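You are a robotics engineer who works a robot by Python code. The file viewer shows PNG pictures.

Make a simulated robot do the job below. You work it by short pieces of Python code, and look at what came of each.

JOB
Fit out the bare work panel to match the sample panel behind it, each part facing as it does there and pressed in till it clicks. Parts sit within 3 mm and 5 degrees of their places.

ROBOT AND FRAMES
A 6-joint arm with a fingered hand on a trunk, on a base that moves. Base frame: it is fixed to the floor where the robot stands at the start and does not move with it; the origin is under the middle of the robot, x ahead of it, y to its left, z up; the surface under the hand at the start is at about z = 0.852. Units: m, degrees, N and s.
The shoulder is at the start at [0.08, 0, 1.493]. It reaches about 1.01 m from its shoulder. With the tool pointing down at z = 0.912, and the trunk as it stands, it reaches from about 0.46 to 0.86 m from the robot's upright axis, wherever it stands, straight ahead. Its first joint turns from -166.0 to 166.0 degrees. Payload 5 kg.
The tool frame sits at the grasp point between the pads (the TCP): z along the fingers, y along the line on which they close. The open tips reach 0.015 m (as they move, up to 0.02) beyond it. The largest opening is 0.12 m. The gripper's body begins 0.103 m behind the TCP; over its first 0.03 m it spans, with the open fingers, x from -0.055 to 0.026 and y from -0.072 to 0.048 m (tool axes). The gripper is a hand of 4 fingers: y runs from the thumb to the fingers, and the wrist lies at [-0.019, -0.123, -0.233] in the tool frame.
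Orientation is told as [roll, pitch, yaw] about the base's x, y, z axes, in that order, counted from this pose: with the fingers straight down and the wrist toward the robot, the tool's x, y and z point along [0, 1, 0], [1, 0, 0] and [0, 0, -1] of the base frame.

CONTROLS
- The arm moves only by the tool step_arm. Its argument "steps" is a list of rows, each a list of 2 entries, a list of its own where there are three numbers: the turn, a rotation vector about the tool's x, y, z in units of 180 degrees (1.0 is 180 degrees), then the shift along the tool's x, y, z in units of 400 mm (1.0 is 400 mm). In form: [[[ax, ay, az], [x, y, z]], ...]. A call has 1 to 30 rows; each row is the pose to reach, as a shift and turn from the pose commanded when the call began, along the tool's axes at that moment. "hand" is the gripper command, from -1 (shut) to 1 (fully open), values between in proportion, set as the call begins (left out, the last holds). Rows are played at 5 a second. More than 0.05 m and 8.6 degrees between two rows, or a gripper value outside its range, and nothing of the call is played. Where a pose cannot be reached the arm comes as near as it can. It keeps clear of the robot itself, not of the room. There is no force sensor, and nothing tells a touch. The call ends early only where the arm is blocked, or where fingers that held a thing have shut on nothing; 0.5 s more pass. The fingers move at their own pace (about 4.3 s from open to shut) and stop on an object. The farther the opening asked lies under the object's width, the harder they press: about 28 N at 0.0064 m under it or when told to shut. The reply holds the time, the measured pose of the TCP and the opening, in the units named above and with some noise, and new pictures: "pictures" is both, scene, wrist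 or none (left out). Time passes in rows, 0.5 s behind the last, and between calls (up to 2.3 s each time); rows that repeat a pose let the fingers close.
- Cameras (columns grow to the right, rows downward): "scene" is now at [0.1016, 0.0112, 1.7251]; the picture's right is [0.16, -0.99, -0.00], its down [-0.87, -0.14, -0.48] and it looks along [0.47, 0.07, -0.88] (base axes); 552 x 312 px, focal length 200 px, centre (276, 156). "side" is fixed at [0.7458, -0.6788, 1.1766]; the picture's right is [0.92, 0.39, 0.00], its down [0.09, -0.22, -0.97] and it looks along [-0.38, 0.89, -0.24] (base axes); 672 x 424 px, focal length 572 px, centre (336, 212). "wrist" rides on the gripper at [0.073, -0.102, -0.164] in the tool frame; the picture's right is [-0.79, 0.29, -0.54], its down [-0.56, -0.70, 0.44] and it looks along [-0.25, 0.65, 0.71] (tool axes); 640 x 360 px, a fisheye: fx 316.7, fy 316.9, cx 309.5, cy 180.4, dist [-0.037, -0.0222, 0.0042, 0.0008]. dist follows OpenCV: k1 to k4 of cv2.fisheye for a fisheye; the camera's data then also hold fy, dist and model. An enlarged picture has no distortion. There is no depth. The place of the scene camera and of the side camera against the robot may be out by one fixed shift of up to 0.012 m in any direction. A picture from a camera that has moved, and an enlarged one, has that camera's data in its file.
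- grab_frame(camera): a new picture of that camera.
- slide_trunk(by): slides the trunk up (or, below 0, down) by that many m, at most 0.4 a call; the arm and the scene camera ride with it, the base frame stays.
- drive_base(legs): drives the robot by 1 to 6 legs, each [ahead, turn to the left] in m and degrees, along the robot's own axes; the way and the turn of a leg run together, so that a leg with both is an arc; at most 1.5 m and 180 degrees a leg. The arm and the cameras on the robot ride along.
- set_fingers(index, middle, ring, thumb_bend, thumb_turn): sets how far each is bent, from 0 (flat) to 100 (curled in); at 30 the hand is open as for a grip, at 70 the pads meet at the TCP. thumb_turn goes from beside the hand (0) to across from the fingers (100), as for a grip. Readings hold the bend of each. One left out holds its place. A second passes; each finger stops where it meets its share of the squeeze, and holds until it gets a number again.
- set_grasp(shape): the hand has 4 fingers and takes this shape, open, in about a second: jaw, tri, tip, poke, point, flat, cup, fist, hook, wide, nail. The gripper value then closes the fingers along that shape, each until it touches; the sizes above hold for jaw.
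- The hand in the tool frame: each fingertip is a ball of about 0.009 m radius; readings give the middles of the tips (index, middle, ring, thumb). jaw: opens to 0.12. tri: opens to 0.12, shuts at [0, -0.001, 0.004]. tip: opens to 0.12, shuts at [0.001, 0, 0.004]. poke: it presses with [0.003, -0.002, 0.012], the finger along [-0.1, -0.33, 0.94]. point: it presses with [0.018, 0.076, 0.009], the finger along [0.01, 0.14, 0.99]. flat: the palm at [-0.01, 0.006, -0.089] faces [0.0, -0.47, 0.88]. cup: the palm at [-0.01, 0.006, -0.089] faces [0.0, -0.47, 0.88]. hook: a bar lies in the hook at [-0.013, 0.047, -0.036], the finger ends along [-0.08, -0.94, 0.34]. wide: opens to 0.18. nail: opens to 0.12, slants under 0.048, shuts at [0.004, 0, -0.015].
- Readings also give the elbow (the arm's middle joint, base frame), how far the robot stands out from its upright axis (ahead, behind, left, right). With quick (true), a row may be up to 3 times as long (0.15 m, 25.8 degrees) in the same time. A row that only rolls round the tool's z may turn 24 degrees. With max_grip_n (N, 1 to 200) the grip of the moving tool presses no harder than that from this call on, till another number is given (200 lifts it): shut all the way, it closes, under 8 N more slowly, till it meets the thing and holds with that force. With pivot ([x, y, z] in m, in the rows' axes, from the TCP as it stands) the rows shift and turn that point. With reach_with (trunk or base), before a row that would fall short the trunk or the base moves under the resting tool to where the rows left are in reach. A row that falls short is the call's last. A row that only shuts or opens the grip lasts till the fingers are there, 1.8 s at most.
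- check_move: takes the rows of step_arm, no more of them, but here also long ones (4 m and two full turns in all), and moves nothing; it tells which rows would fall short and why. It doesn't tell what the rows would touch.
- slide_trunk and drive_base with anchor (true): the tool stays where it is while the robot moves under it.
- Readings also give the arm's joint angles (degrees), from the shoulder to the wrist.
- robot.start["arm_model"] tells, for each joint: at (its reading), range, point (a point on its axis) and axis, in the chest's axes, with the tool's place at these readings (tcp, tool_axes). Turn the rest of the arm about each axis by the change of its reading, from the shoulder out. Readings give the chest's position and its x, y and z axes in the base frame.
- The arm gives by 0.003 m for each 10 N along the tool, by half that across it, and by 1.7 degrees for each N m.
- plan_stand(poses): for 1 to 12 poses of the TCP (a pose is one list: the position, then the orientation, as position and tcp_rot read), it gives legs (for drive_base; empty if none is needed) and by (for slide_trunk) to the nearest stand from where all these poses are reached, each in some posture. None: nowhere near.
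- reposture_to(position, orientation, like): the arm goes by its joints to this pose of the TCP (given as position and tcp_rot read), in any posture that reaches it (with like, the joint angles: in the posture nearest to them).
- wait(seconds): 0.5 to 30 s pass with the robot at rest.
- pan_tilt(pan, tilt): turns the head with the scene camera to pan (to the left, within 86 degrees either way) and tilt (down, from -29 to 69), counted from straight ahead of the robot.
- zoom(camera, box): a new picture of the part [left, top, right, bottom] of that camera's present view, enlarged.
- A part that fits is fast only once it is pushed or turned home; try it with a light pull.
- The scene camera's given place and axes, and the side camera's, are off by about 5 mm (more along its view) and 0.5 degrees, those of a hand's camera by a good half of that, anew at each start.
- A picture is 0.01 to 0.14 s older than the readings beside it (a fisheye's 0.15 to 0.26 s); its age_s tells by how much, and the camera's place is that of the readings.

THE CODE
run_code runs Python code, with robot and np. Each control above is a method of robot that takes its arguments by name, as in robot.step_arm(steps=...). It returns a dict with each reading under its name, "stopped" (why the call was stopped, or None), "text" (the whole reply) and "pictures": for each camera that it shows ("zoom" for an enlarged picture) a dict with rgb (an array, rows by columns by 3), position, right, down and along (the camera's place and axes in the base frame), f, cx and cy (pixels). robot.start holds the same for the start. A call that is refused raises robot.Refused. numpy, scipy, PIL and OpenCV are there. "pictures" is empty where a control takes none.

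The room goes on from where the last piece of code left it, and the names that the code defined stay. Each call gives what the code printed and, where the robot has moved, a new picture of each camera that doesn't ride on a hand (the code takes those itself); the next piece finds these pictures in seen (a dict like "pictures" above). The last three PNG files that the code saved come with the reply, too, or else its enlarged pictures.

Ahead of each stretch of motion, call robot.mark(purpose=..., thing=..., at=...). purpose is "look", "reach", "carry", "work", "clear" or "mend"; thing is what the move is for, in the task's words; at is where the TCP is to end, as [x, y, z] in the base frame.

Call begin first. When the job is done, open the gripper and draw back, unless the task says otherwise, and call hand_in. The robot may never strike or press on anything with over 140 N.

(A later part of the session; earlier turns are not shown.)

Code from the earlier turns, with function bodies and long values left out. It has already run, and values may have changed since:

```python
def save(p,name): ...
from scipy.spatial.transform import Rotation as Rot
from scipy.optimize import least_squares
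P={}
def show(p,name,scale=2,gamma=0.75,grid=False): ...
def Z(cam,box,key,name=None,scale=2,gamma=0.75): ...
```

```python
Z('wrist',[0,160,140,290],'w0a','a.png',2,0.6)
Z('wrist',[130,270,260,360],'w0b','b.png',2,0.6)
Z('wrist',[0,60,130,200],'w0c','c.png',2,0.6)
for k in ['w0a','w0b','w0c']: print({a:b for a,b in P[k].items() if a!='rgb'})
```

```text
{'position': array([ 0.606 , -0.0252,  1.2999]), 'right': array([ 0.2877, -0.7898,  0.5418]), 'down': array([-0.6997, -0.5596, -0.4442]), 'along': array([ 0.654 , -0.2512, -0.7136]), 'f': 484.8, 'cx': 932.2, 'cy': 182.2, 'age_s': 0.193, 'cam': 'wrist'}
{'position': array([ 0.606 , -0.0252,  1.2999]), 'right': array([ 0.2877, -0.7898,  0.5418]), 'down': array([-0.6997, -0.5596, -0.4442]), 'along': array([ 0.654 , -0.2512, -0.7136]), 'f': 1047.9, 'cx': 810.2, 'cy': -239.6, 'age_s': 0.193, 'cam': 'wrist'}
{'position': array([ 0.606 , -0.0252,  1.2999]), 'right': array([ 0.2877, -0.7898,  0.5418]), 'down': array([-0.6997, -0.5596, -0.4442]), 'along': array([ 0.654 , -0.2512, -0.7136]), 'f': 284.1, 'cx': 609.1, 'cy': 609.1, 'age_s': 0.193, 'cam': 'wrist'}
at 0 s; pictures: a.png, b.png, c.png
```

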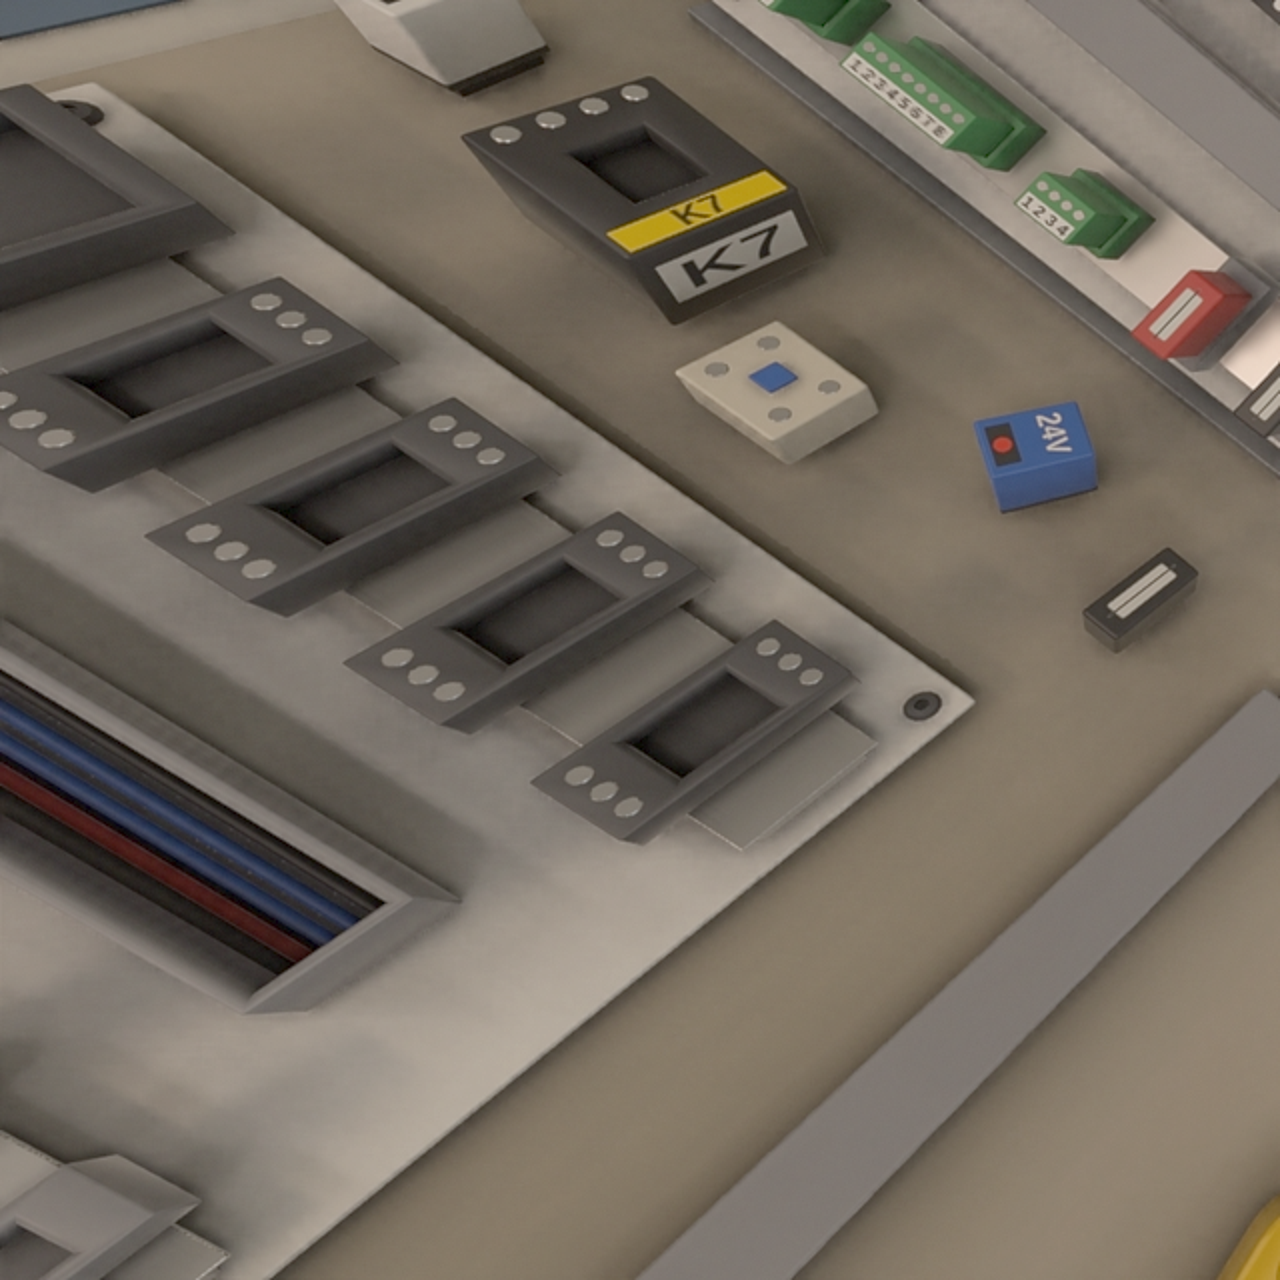

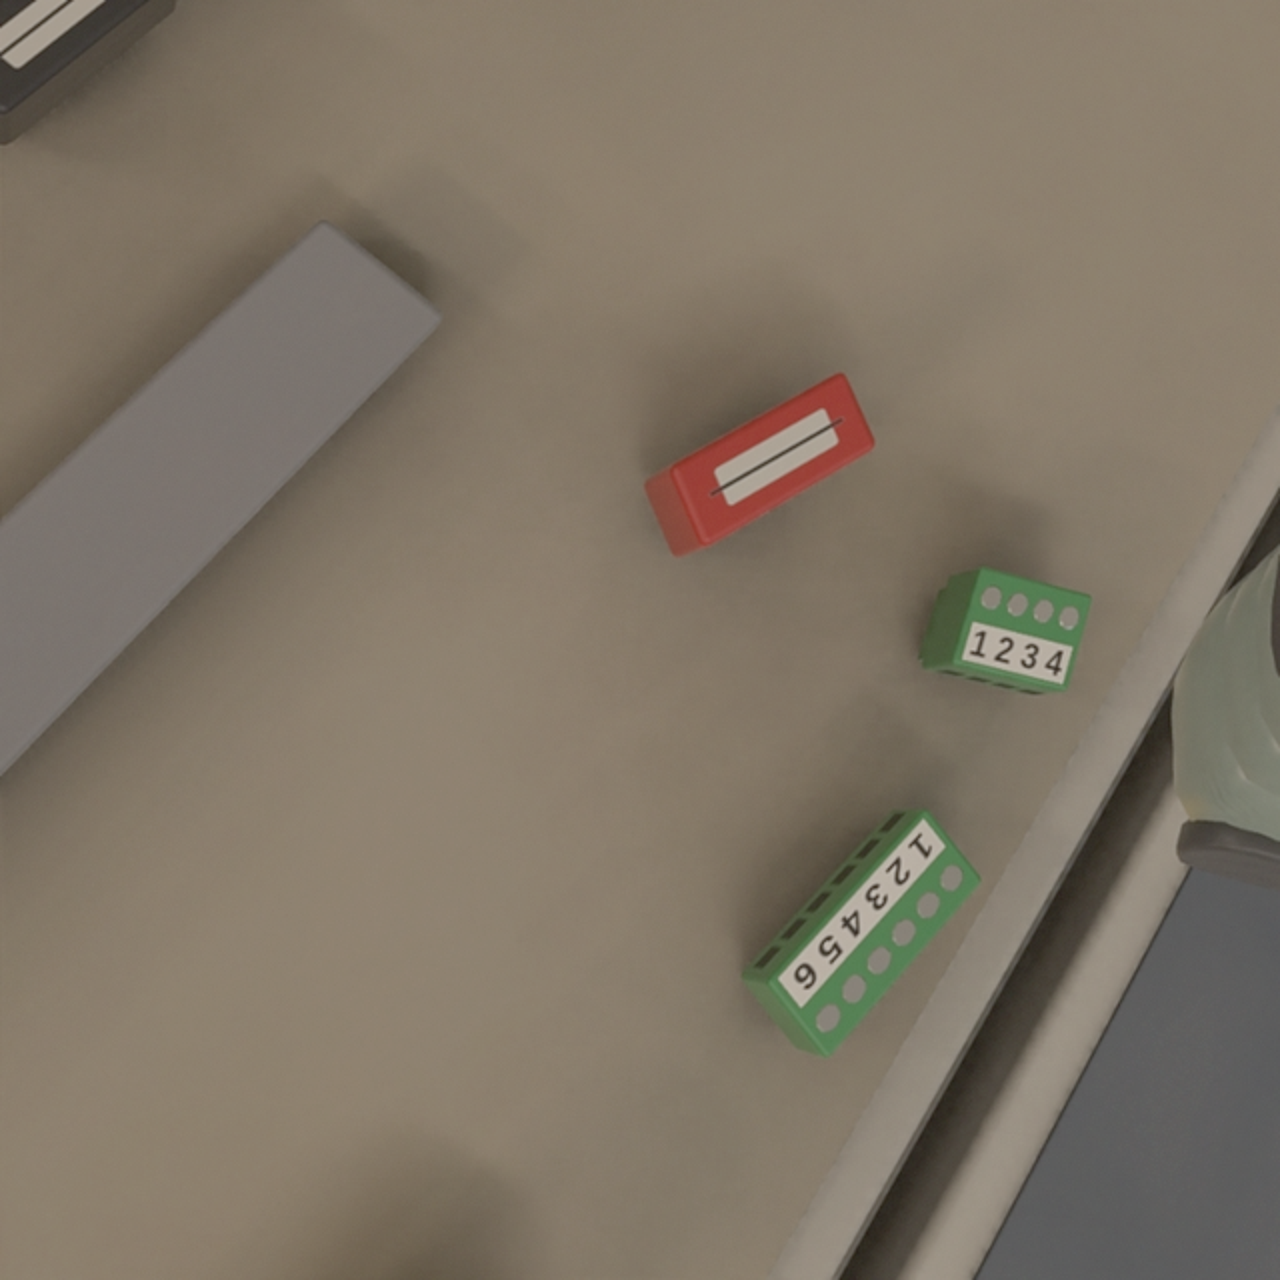

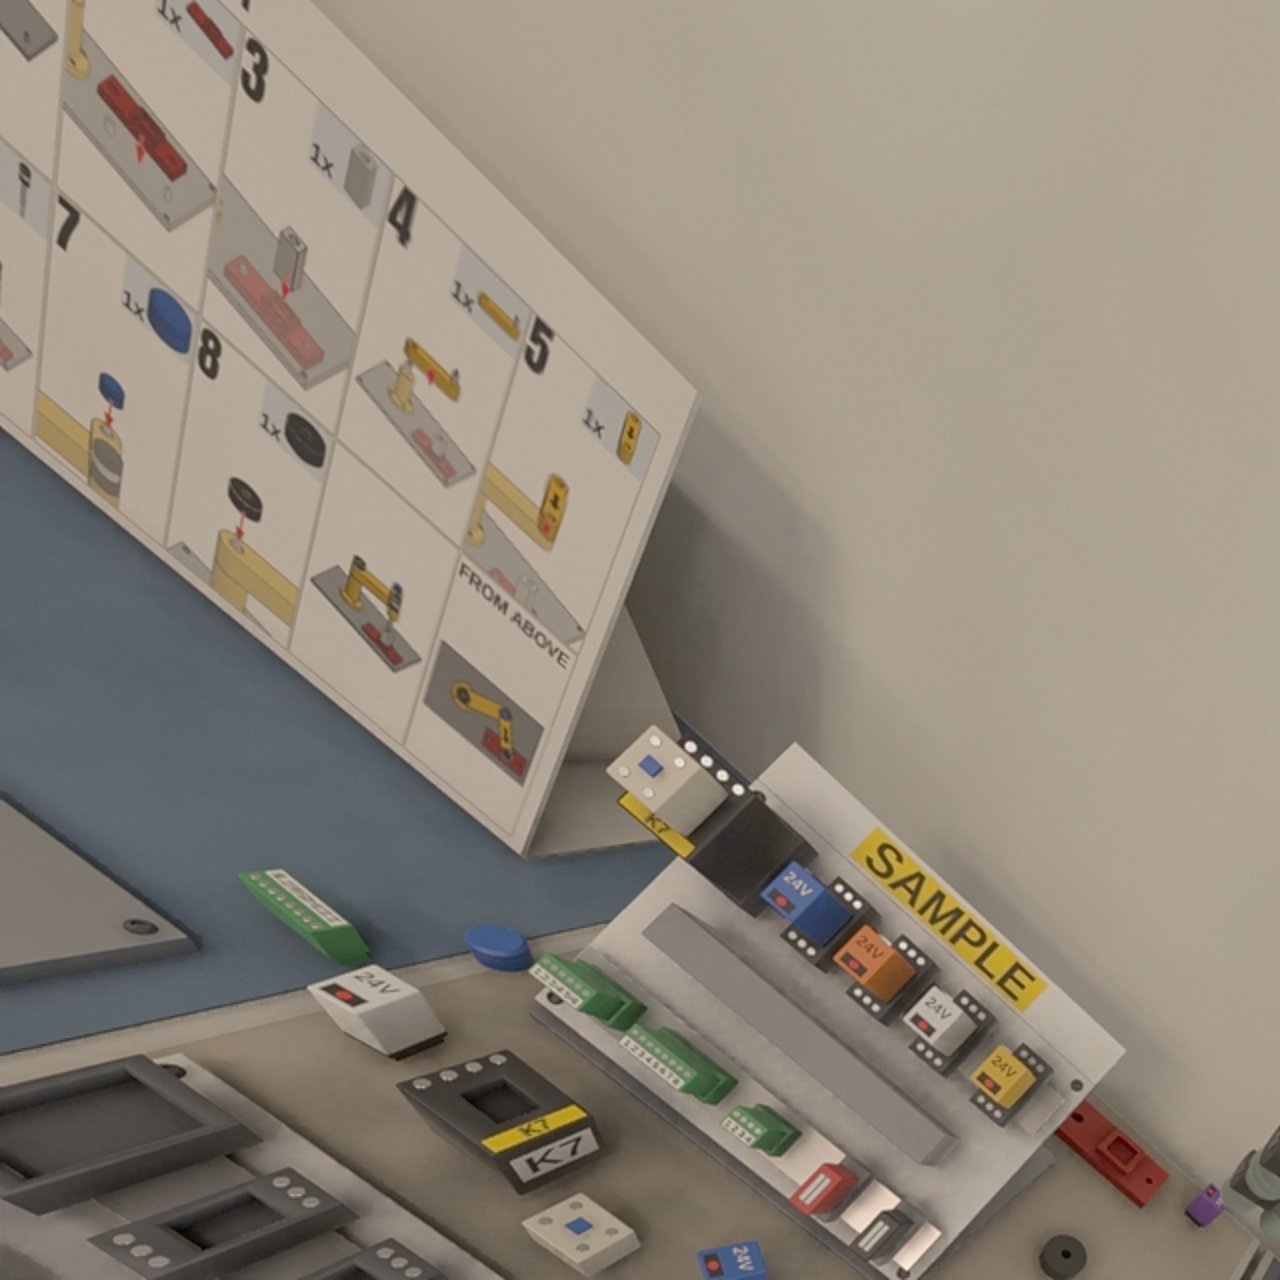

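```python
Z('side',[430,0,672,140],'d0h','a.png',2,0.6)
Z('side',[430,65,520,135],'d0t','b.png',2,0.6)
Z('side',[565,65,665,135],'d0i','c.png',2,0.6)
```

```text
at 0 s; pictures: a.png, b.png, c.png
```

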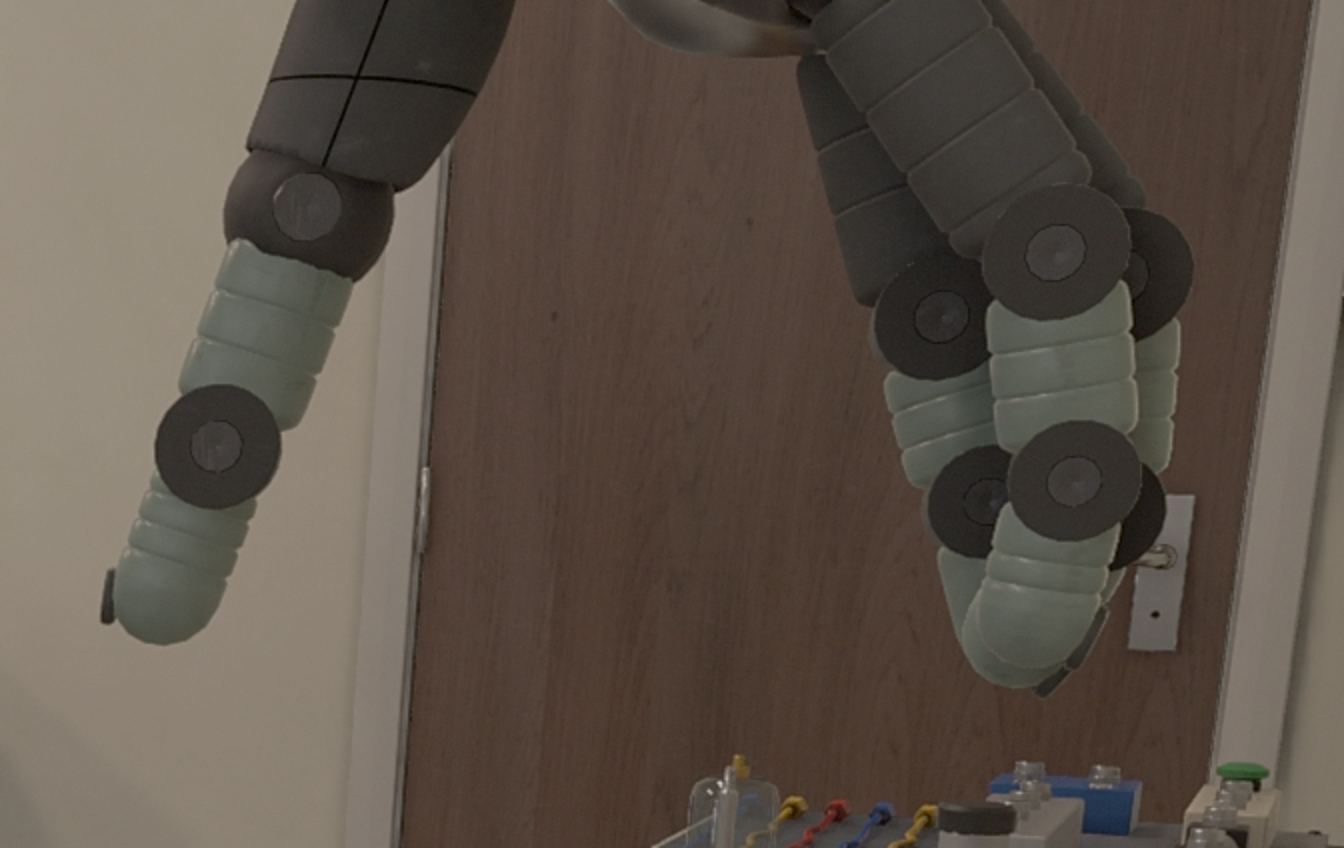

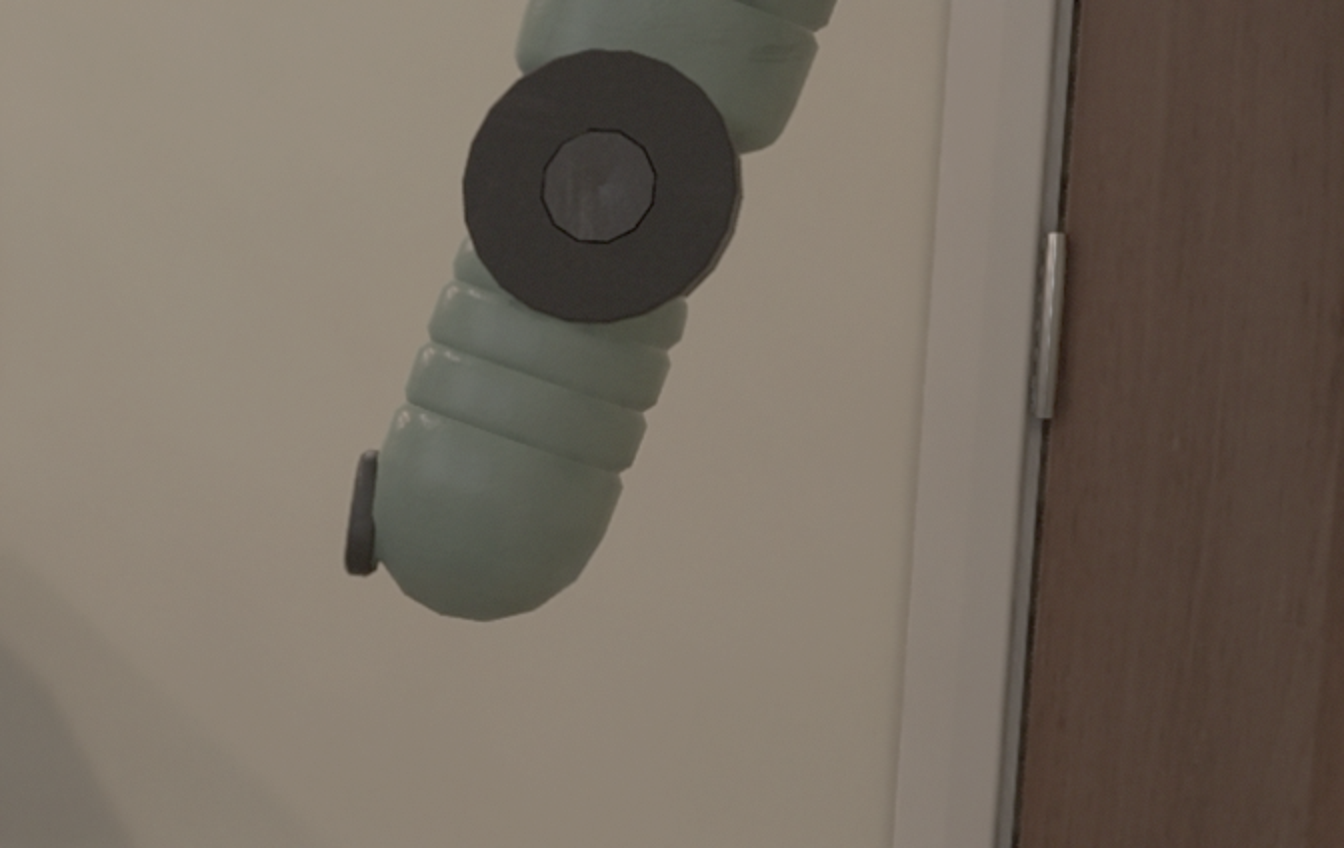

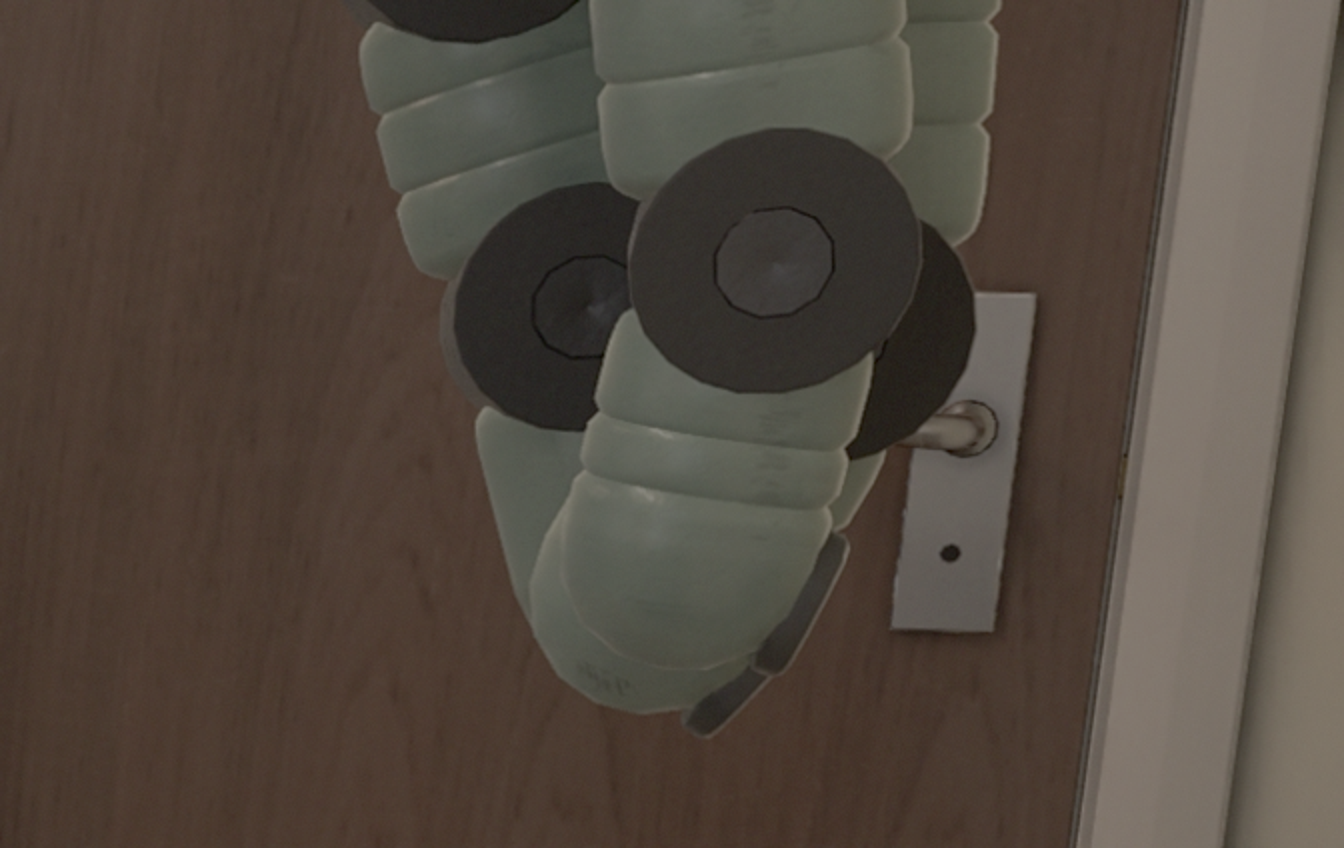

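```python
R0=np.array([[0,1,0],[1,0,0],[0,0,-1.]]).T
def Rtool(rpy): return Rot.from_euler('xyz',rpy,degrees=True).as_matrix()@R0
def rpy_of(R): return Rot.from_matrix(R@R0.T).as_euler('xyz',degrees=True)
def orth(R):
    u,s,vt=np.linalg.svd(R); return u@vt
def nomcam(p):
    if '_R' not in p: p['_R']=orth(np.array([p['right'],p['down'],p['along']]).T)
    return p['_R'],np.array(p['position'],float)
CAL={'scene':np.zeros(6),'side':np.zeros(6),'wrist':np.zeros(6)}
def cam(p,cal=None):
    c=(cal or CAL)[p['cam']]
    R,t=nomcam(p)
    R2,t2=R@Rot.from_rotvec(c[:3]).as_matrix(), t+R@c[3:]
    if 'adj' in p:
        a=p['adj']; R2,t2=R2@Rot.from_rotvec(a[:3]).as_matrix(), t2+R2@a[3:]
    return R2,t2
def proj(p,X,cal=None):
    R,t=cam(p,cal); Y=(np.atleast_2d(X)-t)@R
    return 2*np.c_[p['f']*Y[:,0]/Y[:,2]+p['cx'],p['f']*Y[:,1]/Y[:,2]+p['cy']]
def ray(p,uv,cal=None):
    R,t=cam(p,cal); d=R@np.array([(uv[0]/2-p['cx'])/p['f'],(uv[1]/2-p['cy'])/p['f'],1]); return t,d/np.linalg.norm(d)
def onz(key,uv,z):
    t,d=ray(P[key],uv); return t+d*(z-t[2])/d[2]
def tri(obs,cal=None):
    A=np.zeros((3,3));b=np.zeros(3)
    for k,uv in obs:
        t,d=ray(P[k],uv,cal);M=np.eye(3)-np.outer(d,d);A+=M;b+=M@t
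    return np.linalg.solve(A,b)
OBS={}
def add(key,**kw):
    for n,uv in kw.items(): OBS.setdefault(n,[]).append((key,uv))
def addrow(key,pre,l):
    for i,uv in enumerate(l):
        if uv is not None: OBS.setdefault(pre+str(i+1),[]).append((key,uv))
addrow('s0a','R1b',[(604,240),(636,249),(667,257)]);addrow('s0a','R1f',[(526,398),(558,406),(590,415)])
addrow('s0a','R2b',[(826,302),(858,310),(890,319)]);addrow('s0a','R2f',[(753,462),(785,471),(818,481)])
addrow('s0b','R3b',[(380,269),(413,278),(445,287)]);addrow('s0b','R3f',[(311,432),(343,441),(376,450)])
addrow('s0b','R4b',[(610,333),(642,342),(675,350)]);addrow('s0b','R4f',[(543,498),(576,508),(610,517)])
addrow('d0e','R1f',[(635,155),(621,166),(607,177)]);addrow('d0e','R1b',[(902,197),(890,209),(876,220)])
addrow('d0e','R2f',[(532,237),(517,249),(501,261)]);addrow('d0e','R2b',[(809,285),(795,297),(781,309)])
addrow('d0e','R3f',[(418,327),(402,341),(386,354)]);addrow('d0e','R3b',[(708,379),(693,392),(677,407)])
addrow('d0e','R4f',[(295,426),(277,441),(258,456)]);addrow('d0e','R4b',[(595,483),(578,498),(561,514)])
addrow('w0a','R1b',[(266,301),(291,319),(316,336)]);addrow('w0a','R1f',[None,(27,419),(57,438)])
addrow('w0a','R2b',[(441,423),(466,439),(490,455)]);addrow('w0a','R2f',[(203,533),(231,551),(260,568)])
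addrow('w0a','R3b',[(609,538),(632,553),(655,569)]);addrow('w0a','R3f',[(397,657),(423,675),(449,691)])
addrow('w0a','R4b',[(768,647),(790,662),(811,676)]);addrow('w0a','R4f',[(579,775),(604,791),(629,806)])
add('s0b',sBR=(784,395));add('d0e',sBR=(575,733));add('w0a',sBR=(921,705))
add('s0d',sFR=(645,529));add('d0d',sFR=(177,654))
addrow('s0e','K',[(704,388),(722,353),(740,319),(757,285)]);addrow('d0c','K',[(684,110),(744,118),(803,127),(864,135)]);addrow('w0a','K',[(506,134),(550,120),(593,106),(635,93)])
addrow('s0f','A',[(193,353),(291,378),(172,402),(269,428)]);addrow('d0e','A',[(1208,425),(1171,471),(1105,408),(1067,453)]);addrow('w0a','A',[(768,343),(829,387),(717,369),(779,414)])
add('s0f',ledB=(542,348));add('d0e',ledB=(1195,498));add('w0a',ledB=(1002,444))
add('s0e',ledW=(455,296));add('d0c',ledW=(823,75));add('w0c',ledW=(344,995))
addrow('d0b','FR',[(948,77),(1151,182)]);addrow('w0b','FR',[(711,494),(843,420)])
addrow('d0b','P6_',[(407,405),(356,384),(307,363),(257,342),(209,321),(161,301)]);addrow('w0b','P6_',[(951,878),(928,905),(903,933),(879,961),(854,990),(828,1019)])
addrow('d0b','P4_',[(919,418),(921,448),(923,479),(925,510)]);addrow('w0b','P4_',[(991,597),(1017,604),(1043,611),(1069,617)])
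# corner order: BL,BR,FR,FL
addrow('s0c','H6_',[(222,161),(397,209),(355,297),(180,245)]);addrow('d0d','H6_',[(1182,99),(1091,154),(961,136),(1055,82)])
addrow('s0c','H8_',[(492,240),(712,302),(673,391),(447,326)]);addrow('d0d','H8_',[(1042,187),(917,265),(778,244),(908,168)])
addrow('s0c','H4_',[(817,339),(947,376),(911,465),(778,427)]);addrow('d0d','H4_',[(853,305),(771,354),(630,331),(713,283)])
addrow('s0d','F1_',[(365,183),(449,207)]);addrow('d0d','F1_',[(743,419),(680,459)])
addrow('s0d','F2_',[(578,247),(666,271),(592,466),(502,441)]);addrow('d0d','F2_',[(598,511),(529,552),(228,494),(300,456)])
add('s0a',D1=(226,454),D4=(172,556));add('d0e',D1=(549,47),D4=(399,26));add('d0d',D2=(1001,559),D3=(803,526));add('w0a',D2=(413,897),D3=(243,1012))
# known points (finger tips): (key, uv, world, sigma)
am=robot.start['arm_model']
Rc=np.array(robot.start['chest axes']).T
T0=np.array(robot.start['chest position'])+Rc@np.array(am['tcp']); RT0=orth(Rc@np.array(am['tool_axes']).T)
Rw,tw=nomcam(P['w0a'])
print('cam in tool',RT0.T@(tw-T0)); print(RT0.T@Rw)
CAM_T=RT0.T@(tw-T0); CAM_R=RT0.T@Rw
ft=np.array(robot.start['fingertips'])
KNOWN=[('d0t',(495,502),T0+RT0@ft[3],0.0008),('d0i',(688,548),T0+RT0@ft[2],0.0008)]
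def perp_res(k,uv,X,cal):
    t,d=ray(P[k],uv,cal); v=X-t; return v-d*(v@d)
SIG={'scene':0.0003,'side':0.0002,'wrist':0.0003}
def BA(verbose=True):
    names=[n for n in OBS if len(set((P[k]['cam'],tuple(np.round(P[k]['position'],2))) for k,_ in OBS[n]))>1]
    def unpack(x): return {'scene':x[0:6],'side':x[6:12],'wrist':x[12:18]}
    def f(x):
        cal=unpack(x); r=[]
        C={k:cam(P[k],cal) for k in set(k for n in names for k,_ in OBS[n])}
        for n in names:
            A=np.zeros((3,3));b=np.zeros(3);L=[]
            for k,uv in OBS[n]:
                p=P[k];R,t=C[k];d=R@np.array([(uv[0]/2-p['cx'])/p['f'],(uv[1]/2-p['cy'])/p['f'],1]);d/=np.linalg.norm(d)
                w=1/SIG[p['cam']];M=(np.eye(3)-np.outer(d,d));A+=M*w*w;b+=M@t*w*w;L.append((M*w,t))
            X=np.linalg.solve(A,b)
            for M,t in L: r.append(M@(X-t))
        for k,uv,X,s in KNOWN: r.append(perp_res(k,uv,X,cal)/s)
        r.append(x[0:3]/0.009);r.append(x[6:9]/0.009);r.append(x[12:15]/0.005)
        r.append(x[3:6]/0.009);r.append(x[9:12]/0.009);r.append(x[15:18]/0.003)
        return np.concatenate(r)
    x0=np.r_[CAL['scene'],CAL['side'],CAL['wrist']]
    s=least_squares(f,x0,x_scale=0.003,loss='soft_l1',f_scale=2)
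    CAL.update(unpack(s.x))
    sd=np.sqrt(np.diag(np.linalg.inv(s.jac.T@s.jac)))
    for i,c in enumerate(['scene','side','wrist']):
        print(c,'rot deg',np.degrees(CAL[c][:3]).round(2),'mm',(CAL[c][3:]*1000).round(1),'sd',np.degrees(sd[6*i:6*i+3]).round(2),(sd[6*i+3:6*i+6]*1000).round(1))
    LM.clear()
    for n in names:
        X=tri(OBS[n]);LM[n]=X
        e=[round(float(np.linalg.norm(perp_res(k,uv,X,CAL))*1000),2) for k,uv in OBS[n]]
        if verbose or max(e)>0.6: print(n,X.round(4),e)
    for k,uv,X,s_ in KNOWN: print('known',k,(perp_res(k,uv,X,CAL)*1000).round(2))
LM={}
np.set_printoptions(suppress=True,linewidth=160)
BA()
```

```text
cam in tool [ 0.07415704 -0.10185539 -0.16389577]
[[-0.78984824 -0.55957437 -0.25103045]
 [ 0.28784317 -0.69965581  0.65393276]
 [-0.54155893  0.44425024  0.71369157]]
scene rot deg [ 0.15 -0.27 -0.52] mm [-4.9  2.2 10.1] sd [0.25 0.29 0.23] [5.1 4.  5.3]
side rot deg [0.17 0.42 0.04] mm [-0.5  6.7  4.9] sd [0.23 0.23 0.24] [2.7 2.4 3.5]
wrist rot deg [-0.16 -0.01 -0.08] mm [-0.1  2.1 -0.9] sd [0.22 0.23 0.23] [2.3 1.8 1.8]
R1b1 [0.6619 0.258  0.8859] [0.12, 0.06, 0.07]
R1b2 [0.6608 0.2508 0.8859] [0.16, 0.16, 0.1]
R1b3 [0.6596 0.2438 0.8861] [0.08, 0.02, 0.09]
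R1f1 [0.6204 0.2645 0.8859] [0.06, 0.06]
R1f2 [0.6193 0.2574 0.8861] [0.1, 0.05, 0.12]
R1f3 [0.6182 0.2503 0.8861] [0.07, 0.05, 0.11]
R2b1 [0.654  0.2085 0.8859] [0.08, 0.09, 0.15]
R2b2 [0.653  0.2014 0.8861] [0.09, 0.08, 0.06]
R2b3 [0.6519 0.1944 0.8863] [0.07, 0.06, 0.11]
R2f1 [0.6125 0.2147 0.8863] [0.04, 0.1, 0.13]
R2f2 [0.6114 0.2077 0.8863] [0.05, 0.1, 0.14]
R2f3 [0.6103 0.2006 0.8864] [0.15, 0.06, 0.11]
R3b1 [0.6462 0.1588 0.8862] [0.01, 0.14, 0.15]
R3b2 [0.6452 0.1517 0.8864] [0.15, 0.13, 0.09]
R3b3 [0.644  0.1447 0.8863] [0.06, 0.09, 0.05]
R3f1 [0.6046 0.1651 0.8865] [0.07, 0.08, 0.13]
R3f2 [0.6035 0.1582 0.8864] [0.08, 0.04, 0.1]
R3f3 [0.6025 0.1512 0.8865] [0.05, 0.04, 0.07]
R4b1 [0.6384 0.1091 0.8865] [0.01, 0.09, 0.09]
R4b2 [0.6372 0.1021 0.8865] [0.11, 0.09, 0.15]
R4b3 [0.6362 0.0952 0.8866] [0.1, 0.07, 0.06]
R4f1 [0.5968 0.1157 0.8866] [0.06, 0.03, 0.04]
R4f2 [0.5957 0.1088 0.8866] [0.05, 0.04, 0.06]
R4f3 [0.5947 0.1018 0.8867] [0.06, 0.1, 0.15]
sBR [0.6428 0.0729 0.8652] [0.05, 0.05, 0.09]
sFR [0.4632 0.1007 0.8658] [0.04, 0.04]
K1 [0.7234 0.2589 0.9037] [0.19, 0.29, 0.14]
K2 [0.7333 0.2573 0.9038] [0.15, 0.06, 0.1]
K3 [0.7431 0.2557 0.9038] [0.06, 0.07, 0.04]
K4 [0.7531 0.2541 0.9038] [0.13, 0.12, 0.13]
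A1 [0.7122 0.1811 0.8809] [0.11, 0.09, 0.12]
A2 [0.7088 0.1591 0.8812] [0.05, 0.07, 0.08]
A3 [0.6984 0.183  0.8811] [0.1, 0.15, 0.1]
A4 [0.695  0.1613 0.8812] [0.09, 0.12, 0.03]
ledB [0.7143 0.1057 0.8964] [0.05, 0.05, 0.06]
ledW [0.7456 0.3208 0.8956] [0.09, 0.05, 0.11]
FR1 [ 0.676  -0.0872  0.885 ] [0.06, 0.06]
FR2 [ 0.6955 -0.1011  0.8851] [0.06, 0.06]
P6_1 [ 0.6417 -0.1559  0.88  ] [0.0, 0.0]
P6_2 [ 0.637  -0.1541  0.88  ] [0.03, 0.03]
P6_3 [ 0.6322 -0.1521  0.88  ] [0.04, 0.04]
P6_4 [ 0.6275 -0.1503  0.8801] [0.0, 0.0]
P6_5 [ 0.6228 -0.1484  0.8801] [0.04, 0.04]
P6_6 [ 0.6181 -0.1464  0.8801] [0.03, 0.03]
P4_1 [ 0.6819 -0.1413  0.8799] [0.06, 0.06]
P4_2 [ 0.6827 -0.1463  0.8799] [0.03, 0.03]
P4_3 [ 0.6836 -0.1513  0.8799] [0.0, 0.0]
P4_4 [ 0.6846 -0.1563  0.8799] [0.04, 0.04]
H6_1 [0.5371 0.3567 0.8817] [0.2, 0.2]
H6_2 [0.5315 0.3186 0.8823] [0.12, 0.12]
H6_3 [0.5108 0.3212 0.8822] [0.2, 0.2]
H6_4 [0.5166 0.359  0.8818] [0.14, 0.14]
H8_1 [0.5284 0.2983 0.882 ] [0.26, 0.26]
H8_2 [0.5214 0.2514 0.8823] [0.13, 0.13]
H8_3 [0.5004 0.2538 0.8826] [0.47, 0.47]
H8_4 [0.5075 0.3015 0.882 ] [0.28, 0.28]
H4_1 [0.5174 0.2293 0.882 ] [0.27, 0.27]
H4_2 [0.5131 0.202  0.8824] [0.01, 0.01]
H4_3 [0.4925 0.2043 0.8827] [0.3, 0.3]
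H4_4 [0.4966 0.2319 0.8823] [0.18, 0.18]
F1_1 [0.5188 0.166  0.8844] [0.39, 0.39]
F1_2 [0.5157 0.1485 0.8842] [0.28, 0.28]
F2_1 [0.5118 0.1224 0.8845] [0.37, 0.37]
F2_2 [0.5088 0.1043 0.8847] [0.25, 0.25]
F2_3 [0.4662 0.111  0.8846] [0.04, 0.04]
F2_4 [0.4692 0.1291 0.8842] [0.52, 0.52]
D1 [0.5973 0.3222 0.8855] [0.34, 0.34]
D4 [0.5716 0.3263 0.8854] [0.17, 0.17]
D2 [0.5652 0.1189 0.8865] [0.08, 0.08]
D3 [0.539  0.1234 0.8859] [0.32, 0.32]
known d0t [ 0.01 -0.01 -0.16]
known d0i [-0.16  0.01  0.02]
at 0 s; pictures: none, as the robot has not moved
```

```python
def rect(key,pts,z,name=''):
    X=np.array([onz(key,p,z) for p in pts]) # BL,BR,FR,FL in part frame (B = up side)
    c=X.mean(0); u=(X[0]+X[1]-X[2]-X[3])/2; v=(X[0]+X[3]-X[1]-X[2])/2
    print(name,'c',c.round(4),'Lu %.1f Lv %.1f'%(np.linalg.norm(u)*1e3,np.linalg.norm(v)*1e3),'yaw %.1f %.1f'%(np.degrees(np.arctan2(u[1],u[0])),np.degrees(np.arctan2(-v[0],v[1]))))
    return X
def zat(key,uv,xy):
    t,d=ray(P[key],uv); s=((np.array(xy[:2])-t[:2])@d[:2])/(d[:2]@d[:2]); return (t+s*d)[2]
X=rect('s0f',[(582,264),(653,320),(560,389),(488,333)],0.8960,'blue')
print([zat('d0c',uv,X[1]) for uv in [(637,482),(622,683),(621,699)]])
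X=rect('s0e',[(433,213),(528,222),(499,322),(403,311)],0.8955,'white')
X=rect('d0a',[(803,103),(880,56),(1053,83),(982,133)],0.8965,'orange')
print([zat('d0a',uv,X[3]) for uv in [(982,133),(983,360),(983,381)]])
print('foot',[onz('d0a',uv,0.853).round(4) for uv in [(829,397),(973,424),(1032,381)]])
X=rect('d0a',[(218,413),(391,387),(459,469),(279,498)],0.8965,'yellow')
print([zat('d0a',uv,X[3]) for uv in [(279,498),(284,760),(285,783)]])
print('foot',[onz('d0a',uv,0.853).round(4) for uv in [(253,748),(305,833),(442,808)]])
X=rect('s0e',[(675,408),(752,259),(985,316),(912,473)],0.9030,'K7')
print([zat('d0c',uv,X[2]) for uv in [(856,215),(829,459)]])
X=rect('s0f',[(181,323),(135,419),(288,460),(330,362)][::-1],0.8805,'aux')
print([zat('d0e',uv,X[1]) for uv in [(1005,462),(998,604)]])
X=rect('s0f',[(811,424),(874,441),(829,554),(764,537)],0.8845,'fuseK')
print([zat('d0c',uv,X[1]) for uv in [(498,668),(486,817)]])
X=rect('w0b',[(843,371),(877,444),(706,546),(670,467)],0.8848,'fuseR')
print([zat('d0b',uv,X[1]) for uv in [(1236,186),(1218,424)]])
print('foot',[onz('d0b',uv,0.853).round(4) for uv in [(1093,525),(1178,488)]])
X=rect('w0b',[(981,879),(827,1058),(767,979),(925,809)],0.8795,'P6')
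print([zat('d0b',uv,X[0]) for uv in [(411,443),(404,640)]])
print('foot',[onz('d0b',uv,0.853).round(4) for uv in [(110,577),(402,709),(483,652)]])
X=rect('w0b',[(982,567),(1092,594),(1069,691),(956,665)],0.8795,'P4')
X=rect('s0e',[(271,225),(98,175),(128,125),(300,173)],0.8785,'P8')
X=rect('d0f',[(1266,583),(1212,649),(38,353),(117,301)],0.8685,'cover')
print(tri([('d0f',(1266,583)),('w0b',(324,219))]),tri([('d0f',(1212,649)),('w0b',(443,318))]))
print([zat('d0f',uv,X[2]) for uv in [(38,353),(40,393)]],onz('d0f',(61,424),0.853))
show(P['s0g'],'a.png');show(P['s0h'],'b.png')
Z('side',[560,150,672,290],'d0s','c.png',2,0.6)
```

```text
blue c [0.7212 0.1006 0.896 ] Lu 27.0 Lv 21.1 yaw -38.2 -34.9
[np.float64(0.8957150684848723), np.float64(0.8638742344074666), np.float64(0.8613167927864571)]
white c [0.754  0.3206 0.8955] Lu 28.1 Lv 21.3 yaw 1.3 2.0
orange c [0.4165 0.0405 0.8965] Lu 27.2 Lv 22.3 yaw 176.7 177.4
[np.float64(0.8965), np.float64(0.8640002713196748), np.float64(0.8609622811716297)]
foot [array([0.4043, 0.033 , 0.853 ]), array([0.4267, 0.0317, 0.853 ]), array([0.4279, 0.0492, 0.853 ])]
yellow c [ 0.4037 -0.0991  0.8965] Lu 27.6 Lv 21.3 yaw 135.5 135.7
[np.float64(0.8965000000000001), np.float64(0.8640653075700979), np.float64(0.8611788448141828)]
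foot [array([ 0.3883, -0.095 ,  0.853 ]), array([ 0.4057, -0.1125,  0.853 ]), array([ 0.4172, -0.1006,  0.853 ])]
K7 c [0.7353 0.234  0.903 ] Lu 53.8 Lv 43.8 yaw 81.7 81.0
[np.float64(0.904215288229562), np.float64(0.8609828995944104)]
aux c [0.704  0.1708 0.8805] Lu 34.3 Lv 27.1 yaw -98.4 -99.4
[np.float64(0.8805530703033597), np.float64(0.8597421092999529)]
fuseK c [0.6966 0.0434 0.8845] Lu 30.9 Lv 14.0 yaw -10.7 -8.6
[np.float64(0.8834981671956115), np.float64(0.8608455494930025)]
fuseR c [ 0.6858 -0.0938  0.8848] Lu 31.2 Lv 14.3 yaw -35.1 -34.2
[np.float64(0.8895204062823092), np.float64(0.8667285006511256)]
foot [array([ 0.6932, -0.1049,  0.853 ]), array([ 0.6994, -0.0954,  0.853 ])]
P6 c [ 0.6314 -0.1479  0.8795] Lu 15.6 Lv 32.0 yaw -112.2 -112.1
[np.float64(0.8794987373810654), np.float64(0.8612243045052776)]
foot [array([ 0.6147, -0.1469,  0.853 ]), array([ 0.643 , -0.1581,  0.853 ]), array([ 0.6474, -0.1466,  0.853 ])]
P4 c [ 0.6799 -0.1498  0.8795] Lu 15.9 Lv 21.7 yaw 12.3 10.8
P8 c [0.7835 0.3932 0.8785] Lu 15.8 Lv 43.1 yaw 171.2 170.1
cover c [ 0.588  -0.0046  0.8685] Lu 204.6 Lv 27.2 yaw -11.1 -9.7
[ 0.69053969 -0.00838675  0.86718394] [ 0.68546171 -0.03415243  0.86689512]
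[np.float64(0.8685), np.float64(0.8611379222315936)] [0.48725189 0.00815009 0.853     ]
at 0 s; pictures: a.png, b.png, c.png
```

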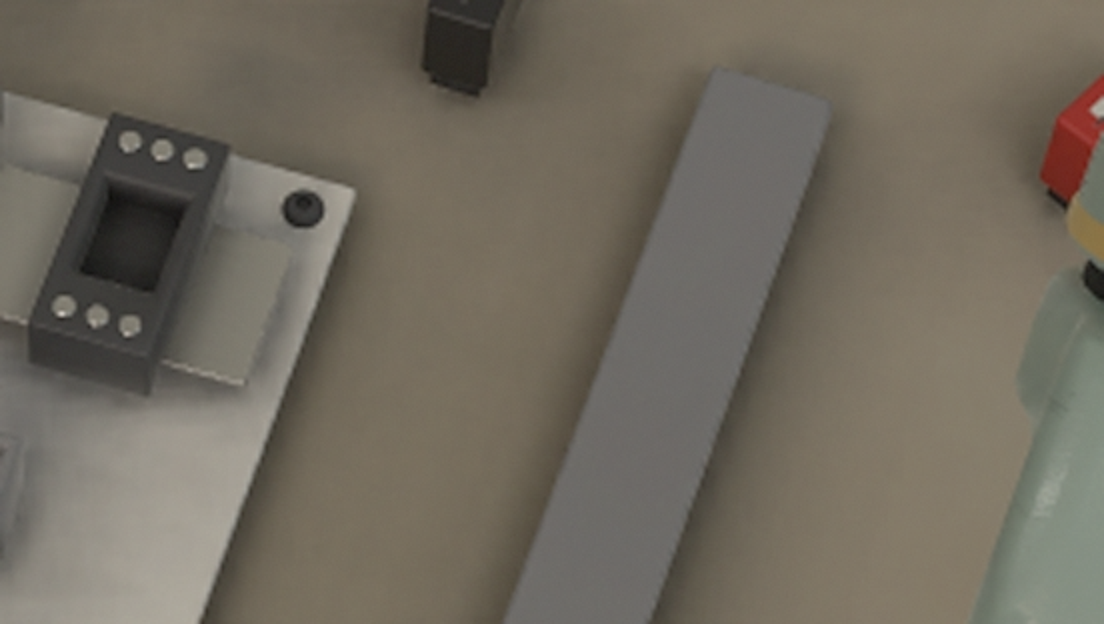

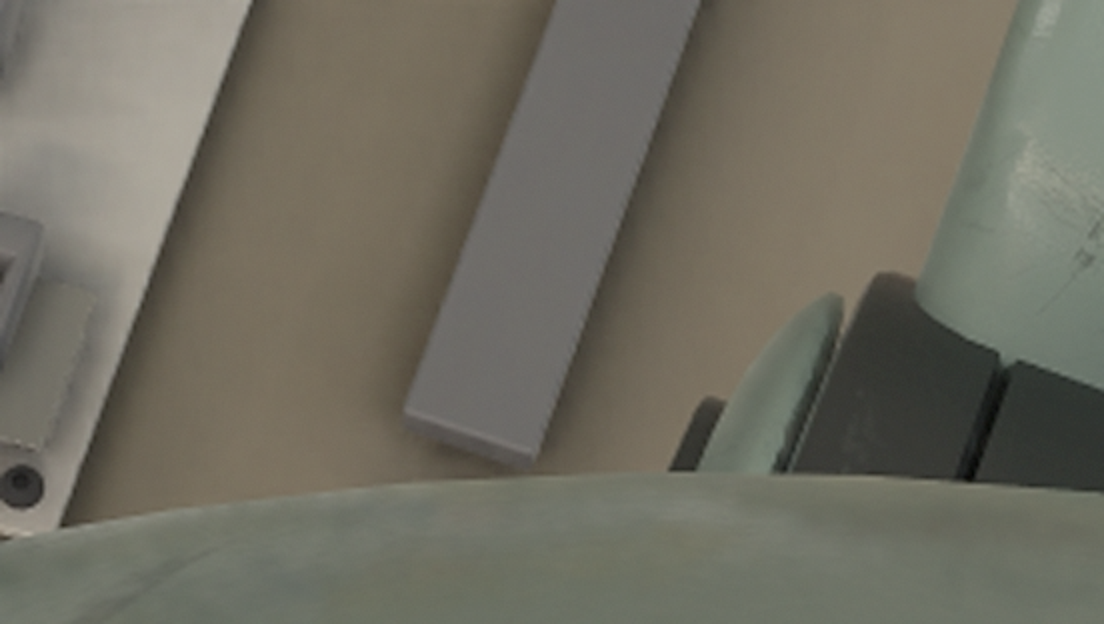

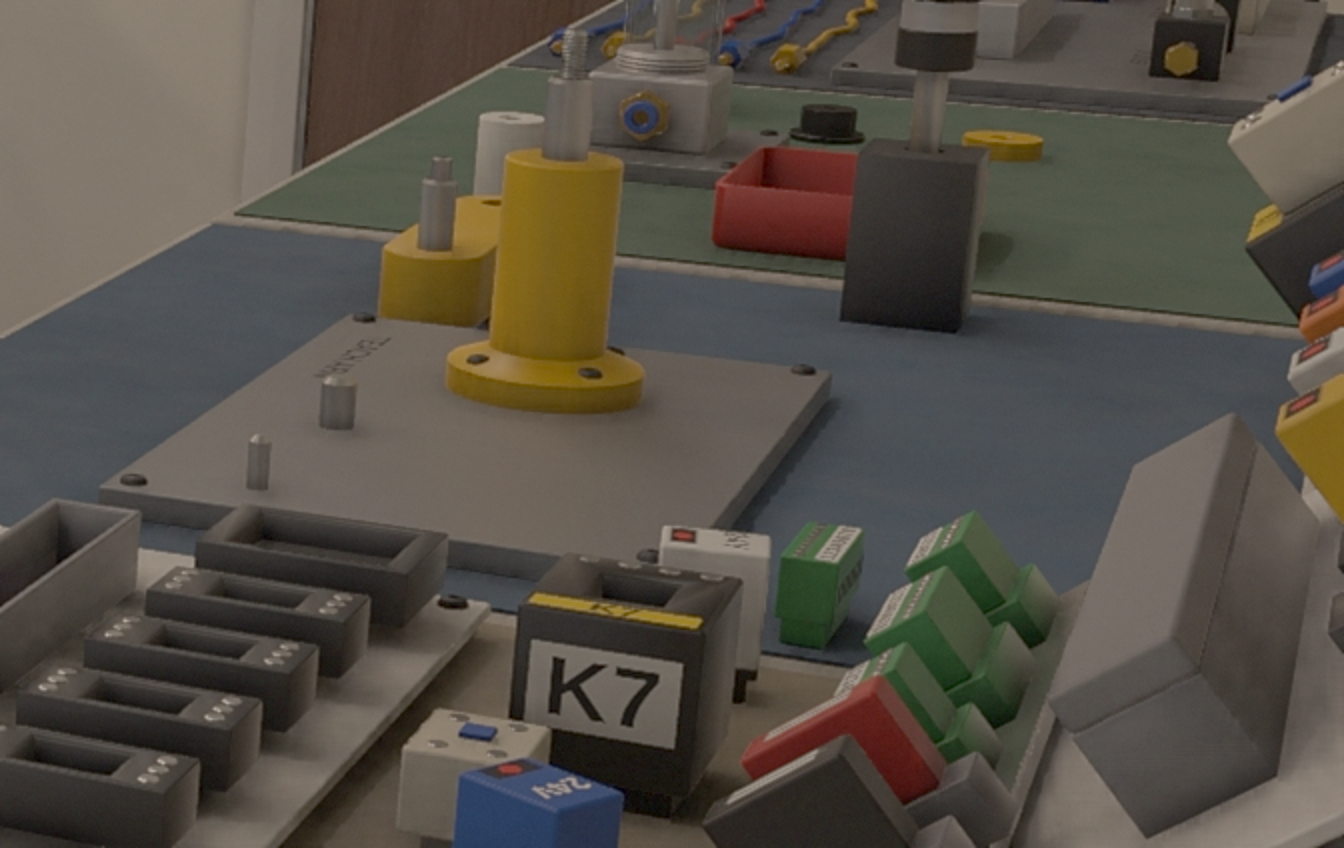

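```python
AT=np.array(am['at']);PT=np.array(am['point']);AX=np.array(am['axis']);RNG=np.array(am['range'])
JI=[0,1,3,4,5,6]
TAX=orth(np.array(am['tool_axes']).T)
def fk(q7,full=False):
    R=np.eye(3);t=np.zeros(3);pts=[]
    for i in JI:
        pts.append(R@PT[i]+t)
        Ri=Rot.from_rotvec(AX[i]/np.linalg.norm(AX[i])*np.radians(q7[i]-AT[i])).as_matrix()
        t=t+R@(PT[i]-Ri@PT[i]);R=R@Ri
    p=R@np.array(am['tcp'])+t
    return (p,R@TAX,pts) if full else (p,R@TAX)
def ik(p,R,q0,chest=(0,0,1.4925),head=0):
    Rh=Rot.from_euler('z',head,degrees=True).as_matrix()
    pl=Rh.T@(np.array(p)-np.array(chest));Rl=Rh.T@R
    def f(x):
        q=np.zeros(7);q[JI]=x;pp,RR=fk(q)
        return np.r_[(pp-pl)*1000,np.degrees(Rot.from_matrix(RR@Rl.T).as_rotvec())*3]
    s=least_squares(f,np.array(q0)[JI],method='lm')
    q=np.zeros(7);q[JI]=s.x
    marg=np.min(np.minimum(q-RNG[:,0],RNG[:,1]-q)[JI])
    return q,marg,np.linalg.norm(s.fun)
def scan(p,chest=(0,0,1.4925),head=0,tilt=None):
    out={}
    for sg in (1,-1):
        q=AT.copy()
        for y in range(0,271,10):
            R=Rtool([0,0,sg*y])
            if tilt is not None: R=R@Rot.from_rotvec(np.radians(tilt)).as_matrix()
            q2,m,e=ik(p,R,q,chest,head)
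            if e<0.5:q=q2
            out[sg*y]=(m if e<0.5 else -99)
    return out
def rngs(o):
    ks=sorted(o);s=[];st=None
    for k in ks:
        if o[k]>1 and st is None: st=k
        if o[k]<=1 and st is not None: s.append((st,k-10));st=None
    if st is not None:s.append((st,ks[-1]))
    return s
pts={'blue':(0.721,0.10,0.885),'white':(0.754,0.32,0.885),'orange':(0.4165,0.04,0.885),'yellow':(0.404,-0.099,0.885),'K7':(0.735,0.234,0.89),'aux':(0.704,0.17,0.875),'fK':(0.697,0.043,0.88),'fR':(0.686,-0.094,0.88),'P6':(0.631,-0.148,0.875),'P4':(0.68,-0.15,0.875),'P8':(0.7835,0.393,0.875),'cover':(0.588,-0.005,0.87),
'sR1':(0.64,0.254,0.91),'sR4':(0.616,0.105,0.91),'sK':(0.65,0.32,0.915),'sAux':(0.65,0.32,0.945),'sH6':(0.524,0.339,0.897),'sH8':(0.514,0.276,0.897),'sH4':(0.505,0.217,0.897),'sF2':(0.489,0.117,0.9),'sD':(0.568,0.223,0.895)}
for n,p in pts.items():
    print(n,[ (dz,rngs(scan(p,(0,0,1.4925+dz)))) for dz in (0.06,0,-0.1)])
```

```text
blue [(0.06, [(-60, 60)]), (0, [(-80, 80)]), (-0.1, [(-100, 100)])]
white [(0.06, []), (0, [(-20, 50)]), (-0.1, [(-40, 80)])]
orange [(0.06, [(-100, 120)]), (0, [(-80, 100)]), (-0.1, [(-60, 70)])]
yellow [(0.06, [(-120, 100)]), (0, [(-110, 70)]), (-0.1, [(-80, 50)])]
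K7 [(0.06, [(-30, 50)]), (0, [(-50, 70)]), (-0.1, [(-270, -270), (-70, 90)])]
aux [(0.06, [(-50, 70)]), (0, [(-270, -270), (-70, 90)]), (-0.1, [(-100, 110)])]
fK [(0.06, [(-80, 70)]), (0, [(-100, 90)]), (-0.1, [(-130, 120)])]
fR [(0.06, [(-100, 60), (260, 270)]), (0, [(-110, 80)]), (-0.1, [(-140, 110)])]
P6 [(0.06, [(-120, 70)]), (0, [(-140, 90)]), (-0.1, [(-110, 100), (150, 150)])]
P4 [(0.06, [(-100, 50), (260, 270)]), (0, [(-120, 70)]), (-0.1, [(-140, 100)])]
P8 [(0.06, []), (0, []), (-0.1, [(0, 40)])]
cover [(0.06, [(-140, 120)]), (0, [(-130, 170)]), (-0.1, [(-80, 90)])]
sR1 [(0.06, [(-270, -260), (-70, 100)]), (0, [(-90, 120)]), (-0.1, [(-120, -120), (-70, 150)])]
sR4 [(0.06, [(-120, 130)]), (0, [(-150, -150), (-110, 160)]), (-0.1, [(-70, 100)])]
sK [(0.06, [(-270, -270), (-50, 90)]), (0, [(-270, -260), (-70, 110)]), (-0.1, [(-90, 130)])]
sAux [(0.06, [(-270, -260), (-60, 100)]), (0, [(-270, -260), (-70, 110)]), (-0.1, [(-90, 130)])]
sH6 [(0.06, [(-80, 140)]), (0, [(-110, 160)]), (-0.1, [(-50, 130)])]
sH8 [(0.06, [(-120, 160)]), (0, [(-80, 170)]), (-0.1, [(-50, 120)])]
sH4 [(0.06, [(-130, 190)]), (0, [(-70, 140)]), (-0.1, [(-50, 100)])]
sF2 [(0.06, [(-100, 140)]), (0, [(-80, 110)]), (-0.1, [(-50, 90)])]
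sD [(0.06, [(-110, 140)]), (0, [(-140, -130), (-100, 180)]), (-0.1, [(-60, 110)])]
at 0 s; pictures: none, as the robot has not moved
```

```python
for i in range(2):
    r=robot.grab_frame(camera='wrist'); print(r['text']); print({a:b for a,b in r['pictures']['wrist'].items() if a!='rgb'})
print(robot.start['text'])
print(T0,rpy_of(RT0))
print(robot.check_move(steps=[[[0,0,-0.44],[0.35,0,0.55]]])['text'])
import time
```

```text
taken
{'position': array([ 0.606 , -0.0252,  1.2999]), 'right': array([ 0.2877, -0.7898,  0.5418]), 'down': array([-0.6997, -0.5596, -0.4442]), 'along': array([ 0.654 , -0.2512, -0.7136]), 'f': 316.7, 'cx': 309.5, 'cy': 180.4, 'fy': 316.9, 'dist': array([-0.037 , -0.0222,  0.0042,  0.0008]), 'model': 'fisheye', 'age_s': 0.193}
taken
{'position': array([ 0.606 , -0.0252,  1.2999]), 'right': array([ 0.2877, -0.7898,  0.5418]), 'down': array([-0.6997, -0.5596, -0.4442]), 'along': array([ 0.654 , -0.2512, -0.7136]), 'f': 316.7, 'cx': 309.5, 'cy': 180.4, 'fy': 316.9, 'dist': array([-0.037 , -0.0222,  0.0042,  0.0008]), 'model': 'fisheye', 'age_s': 0.193}
t: 0.0
position: [0.7077, -0.0993, 1.1373]
tcp_rot: [0.1, 0.0, 0.1]
finger_gap: 0.1193
shape: jaw
bend: [30.0, 30.0, 30.0, 30.0, 97.0]
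fingertips: [[0.0078, 0.0687, 0.0044], [-0.014, 0.069, 0.0047], [-0.036, 0.0684, -0.0007], [0.0002, -0.0686, 0.0016]]
joint angles: [13.2, 31.2, 0.0, 102.0, 8.0, -96.9, -9.7]
elbow: [0.3154, -0.058, 1.161]
trunk travel left (down, up): [-0.772, 0.068]
robot x, y, heading: [0.0017, -0.0, 0.1]
stands out: [0.8, 0.296, 0.338, 0.338]
chest position: [0.0004, -0.0002, 1.4925]
chest axes: [[1.0, 0.0, -0.0001], [0.0, 1.0, 0.0], [0.0001, 0.0, 1.0]]
head pan, tilt: [9.0, 61.5]
[ 0.70786436 -0.0994      1.13602925] [-0.01145916 -0.00573015 -0.00572843]
every row is in reach
fingertips at the last pose, as now bent (base frame): [[0.713, 0.109, 0.912], [0.734, 0.106, 0.911], [0.756, 0.102, 0.916], [0.695, -0.027, 0.914]]
at 0 s; pictures: scene, side
```

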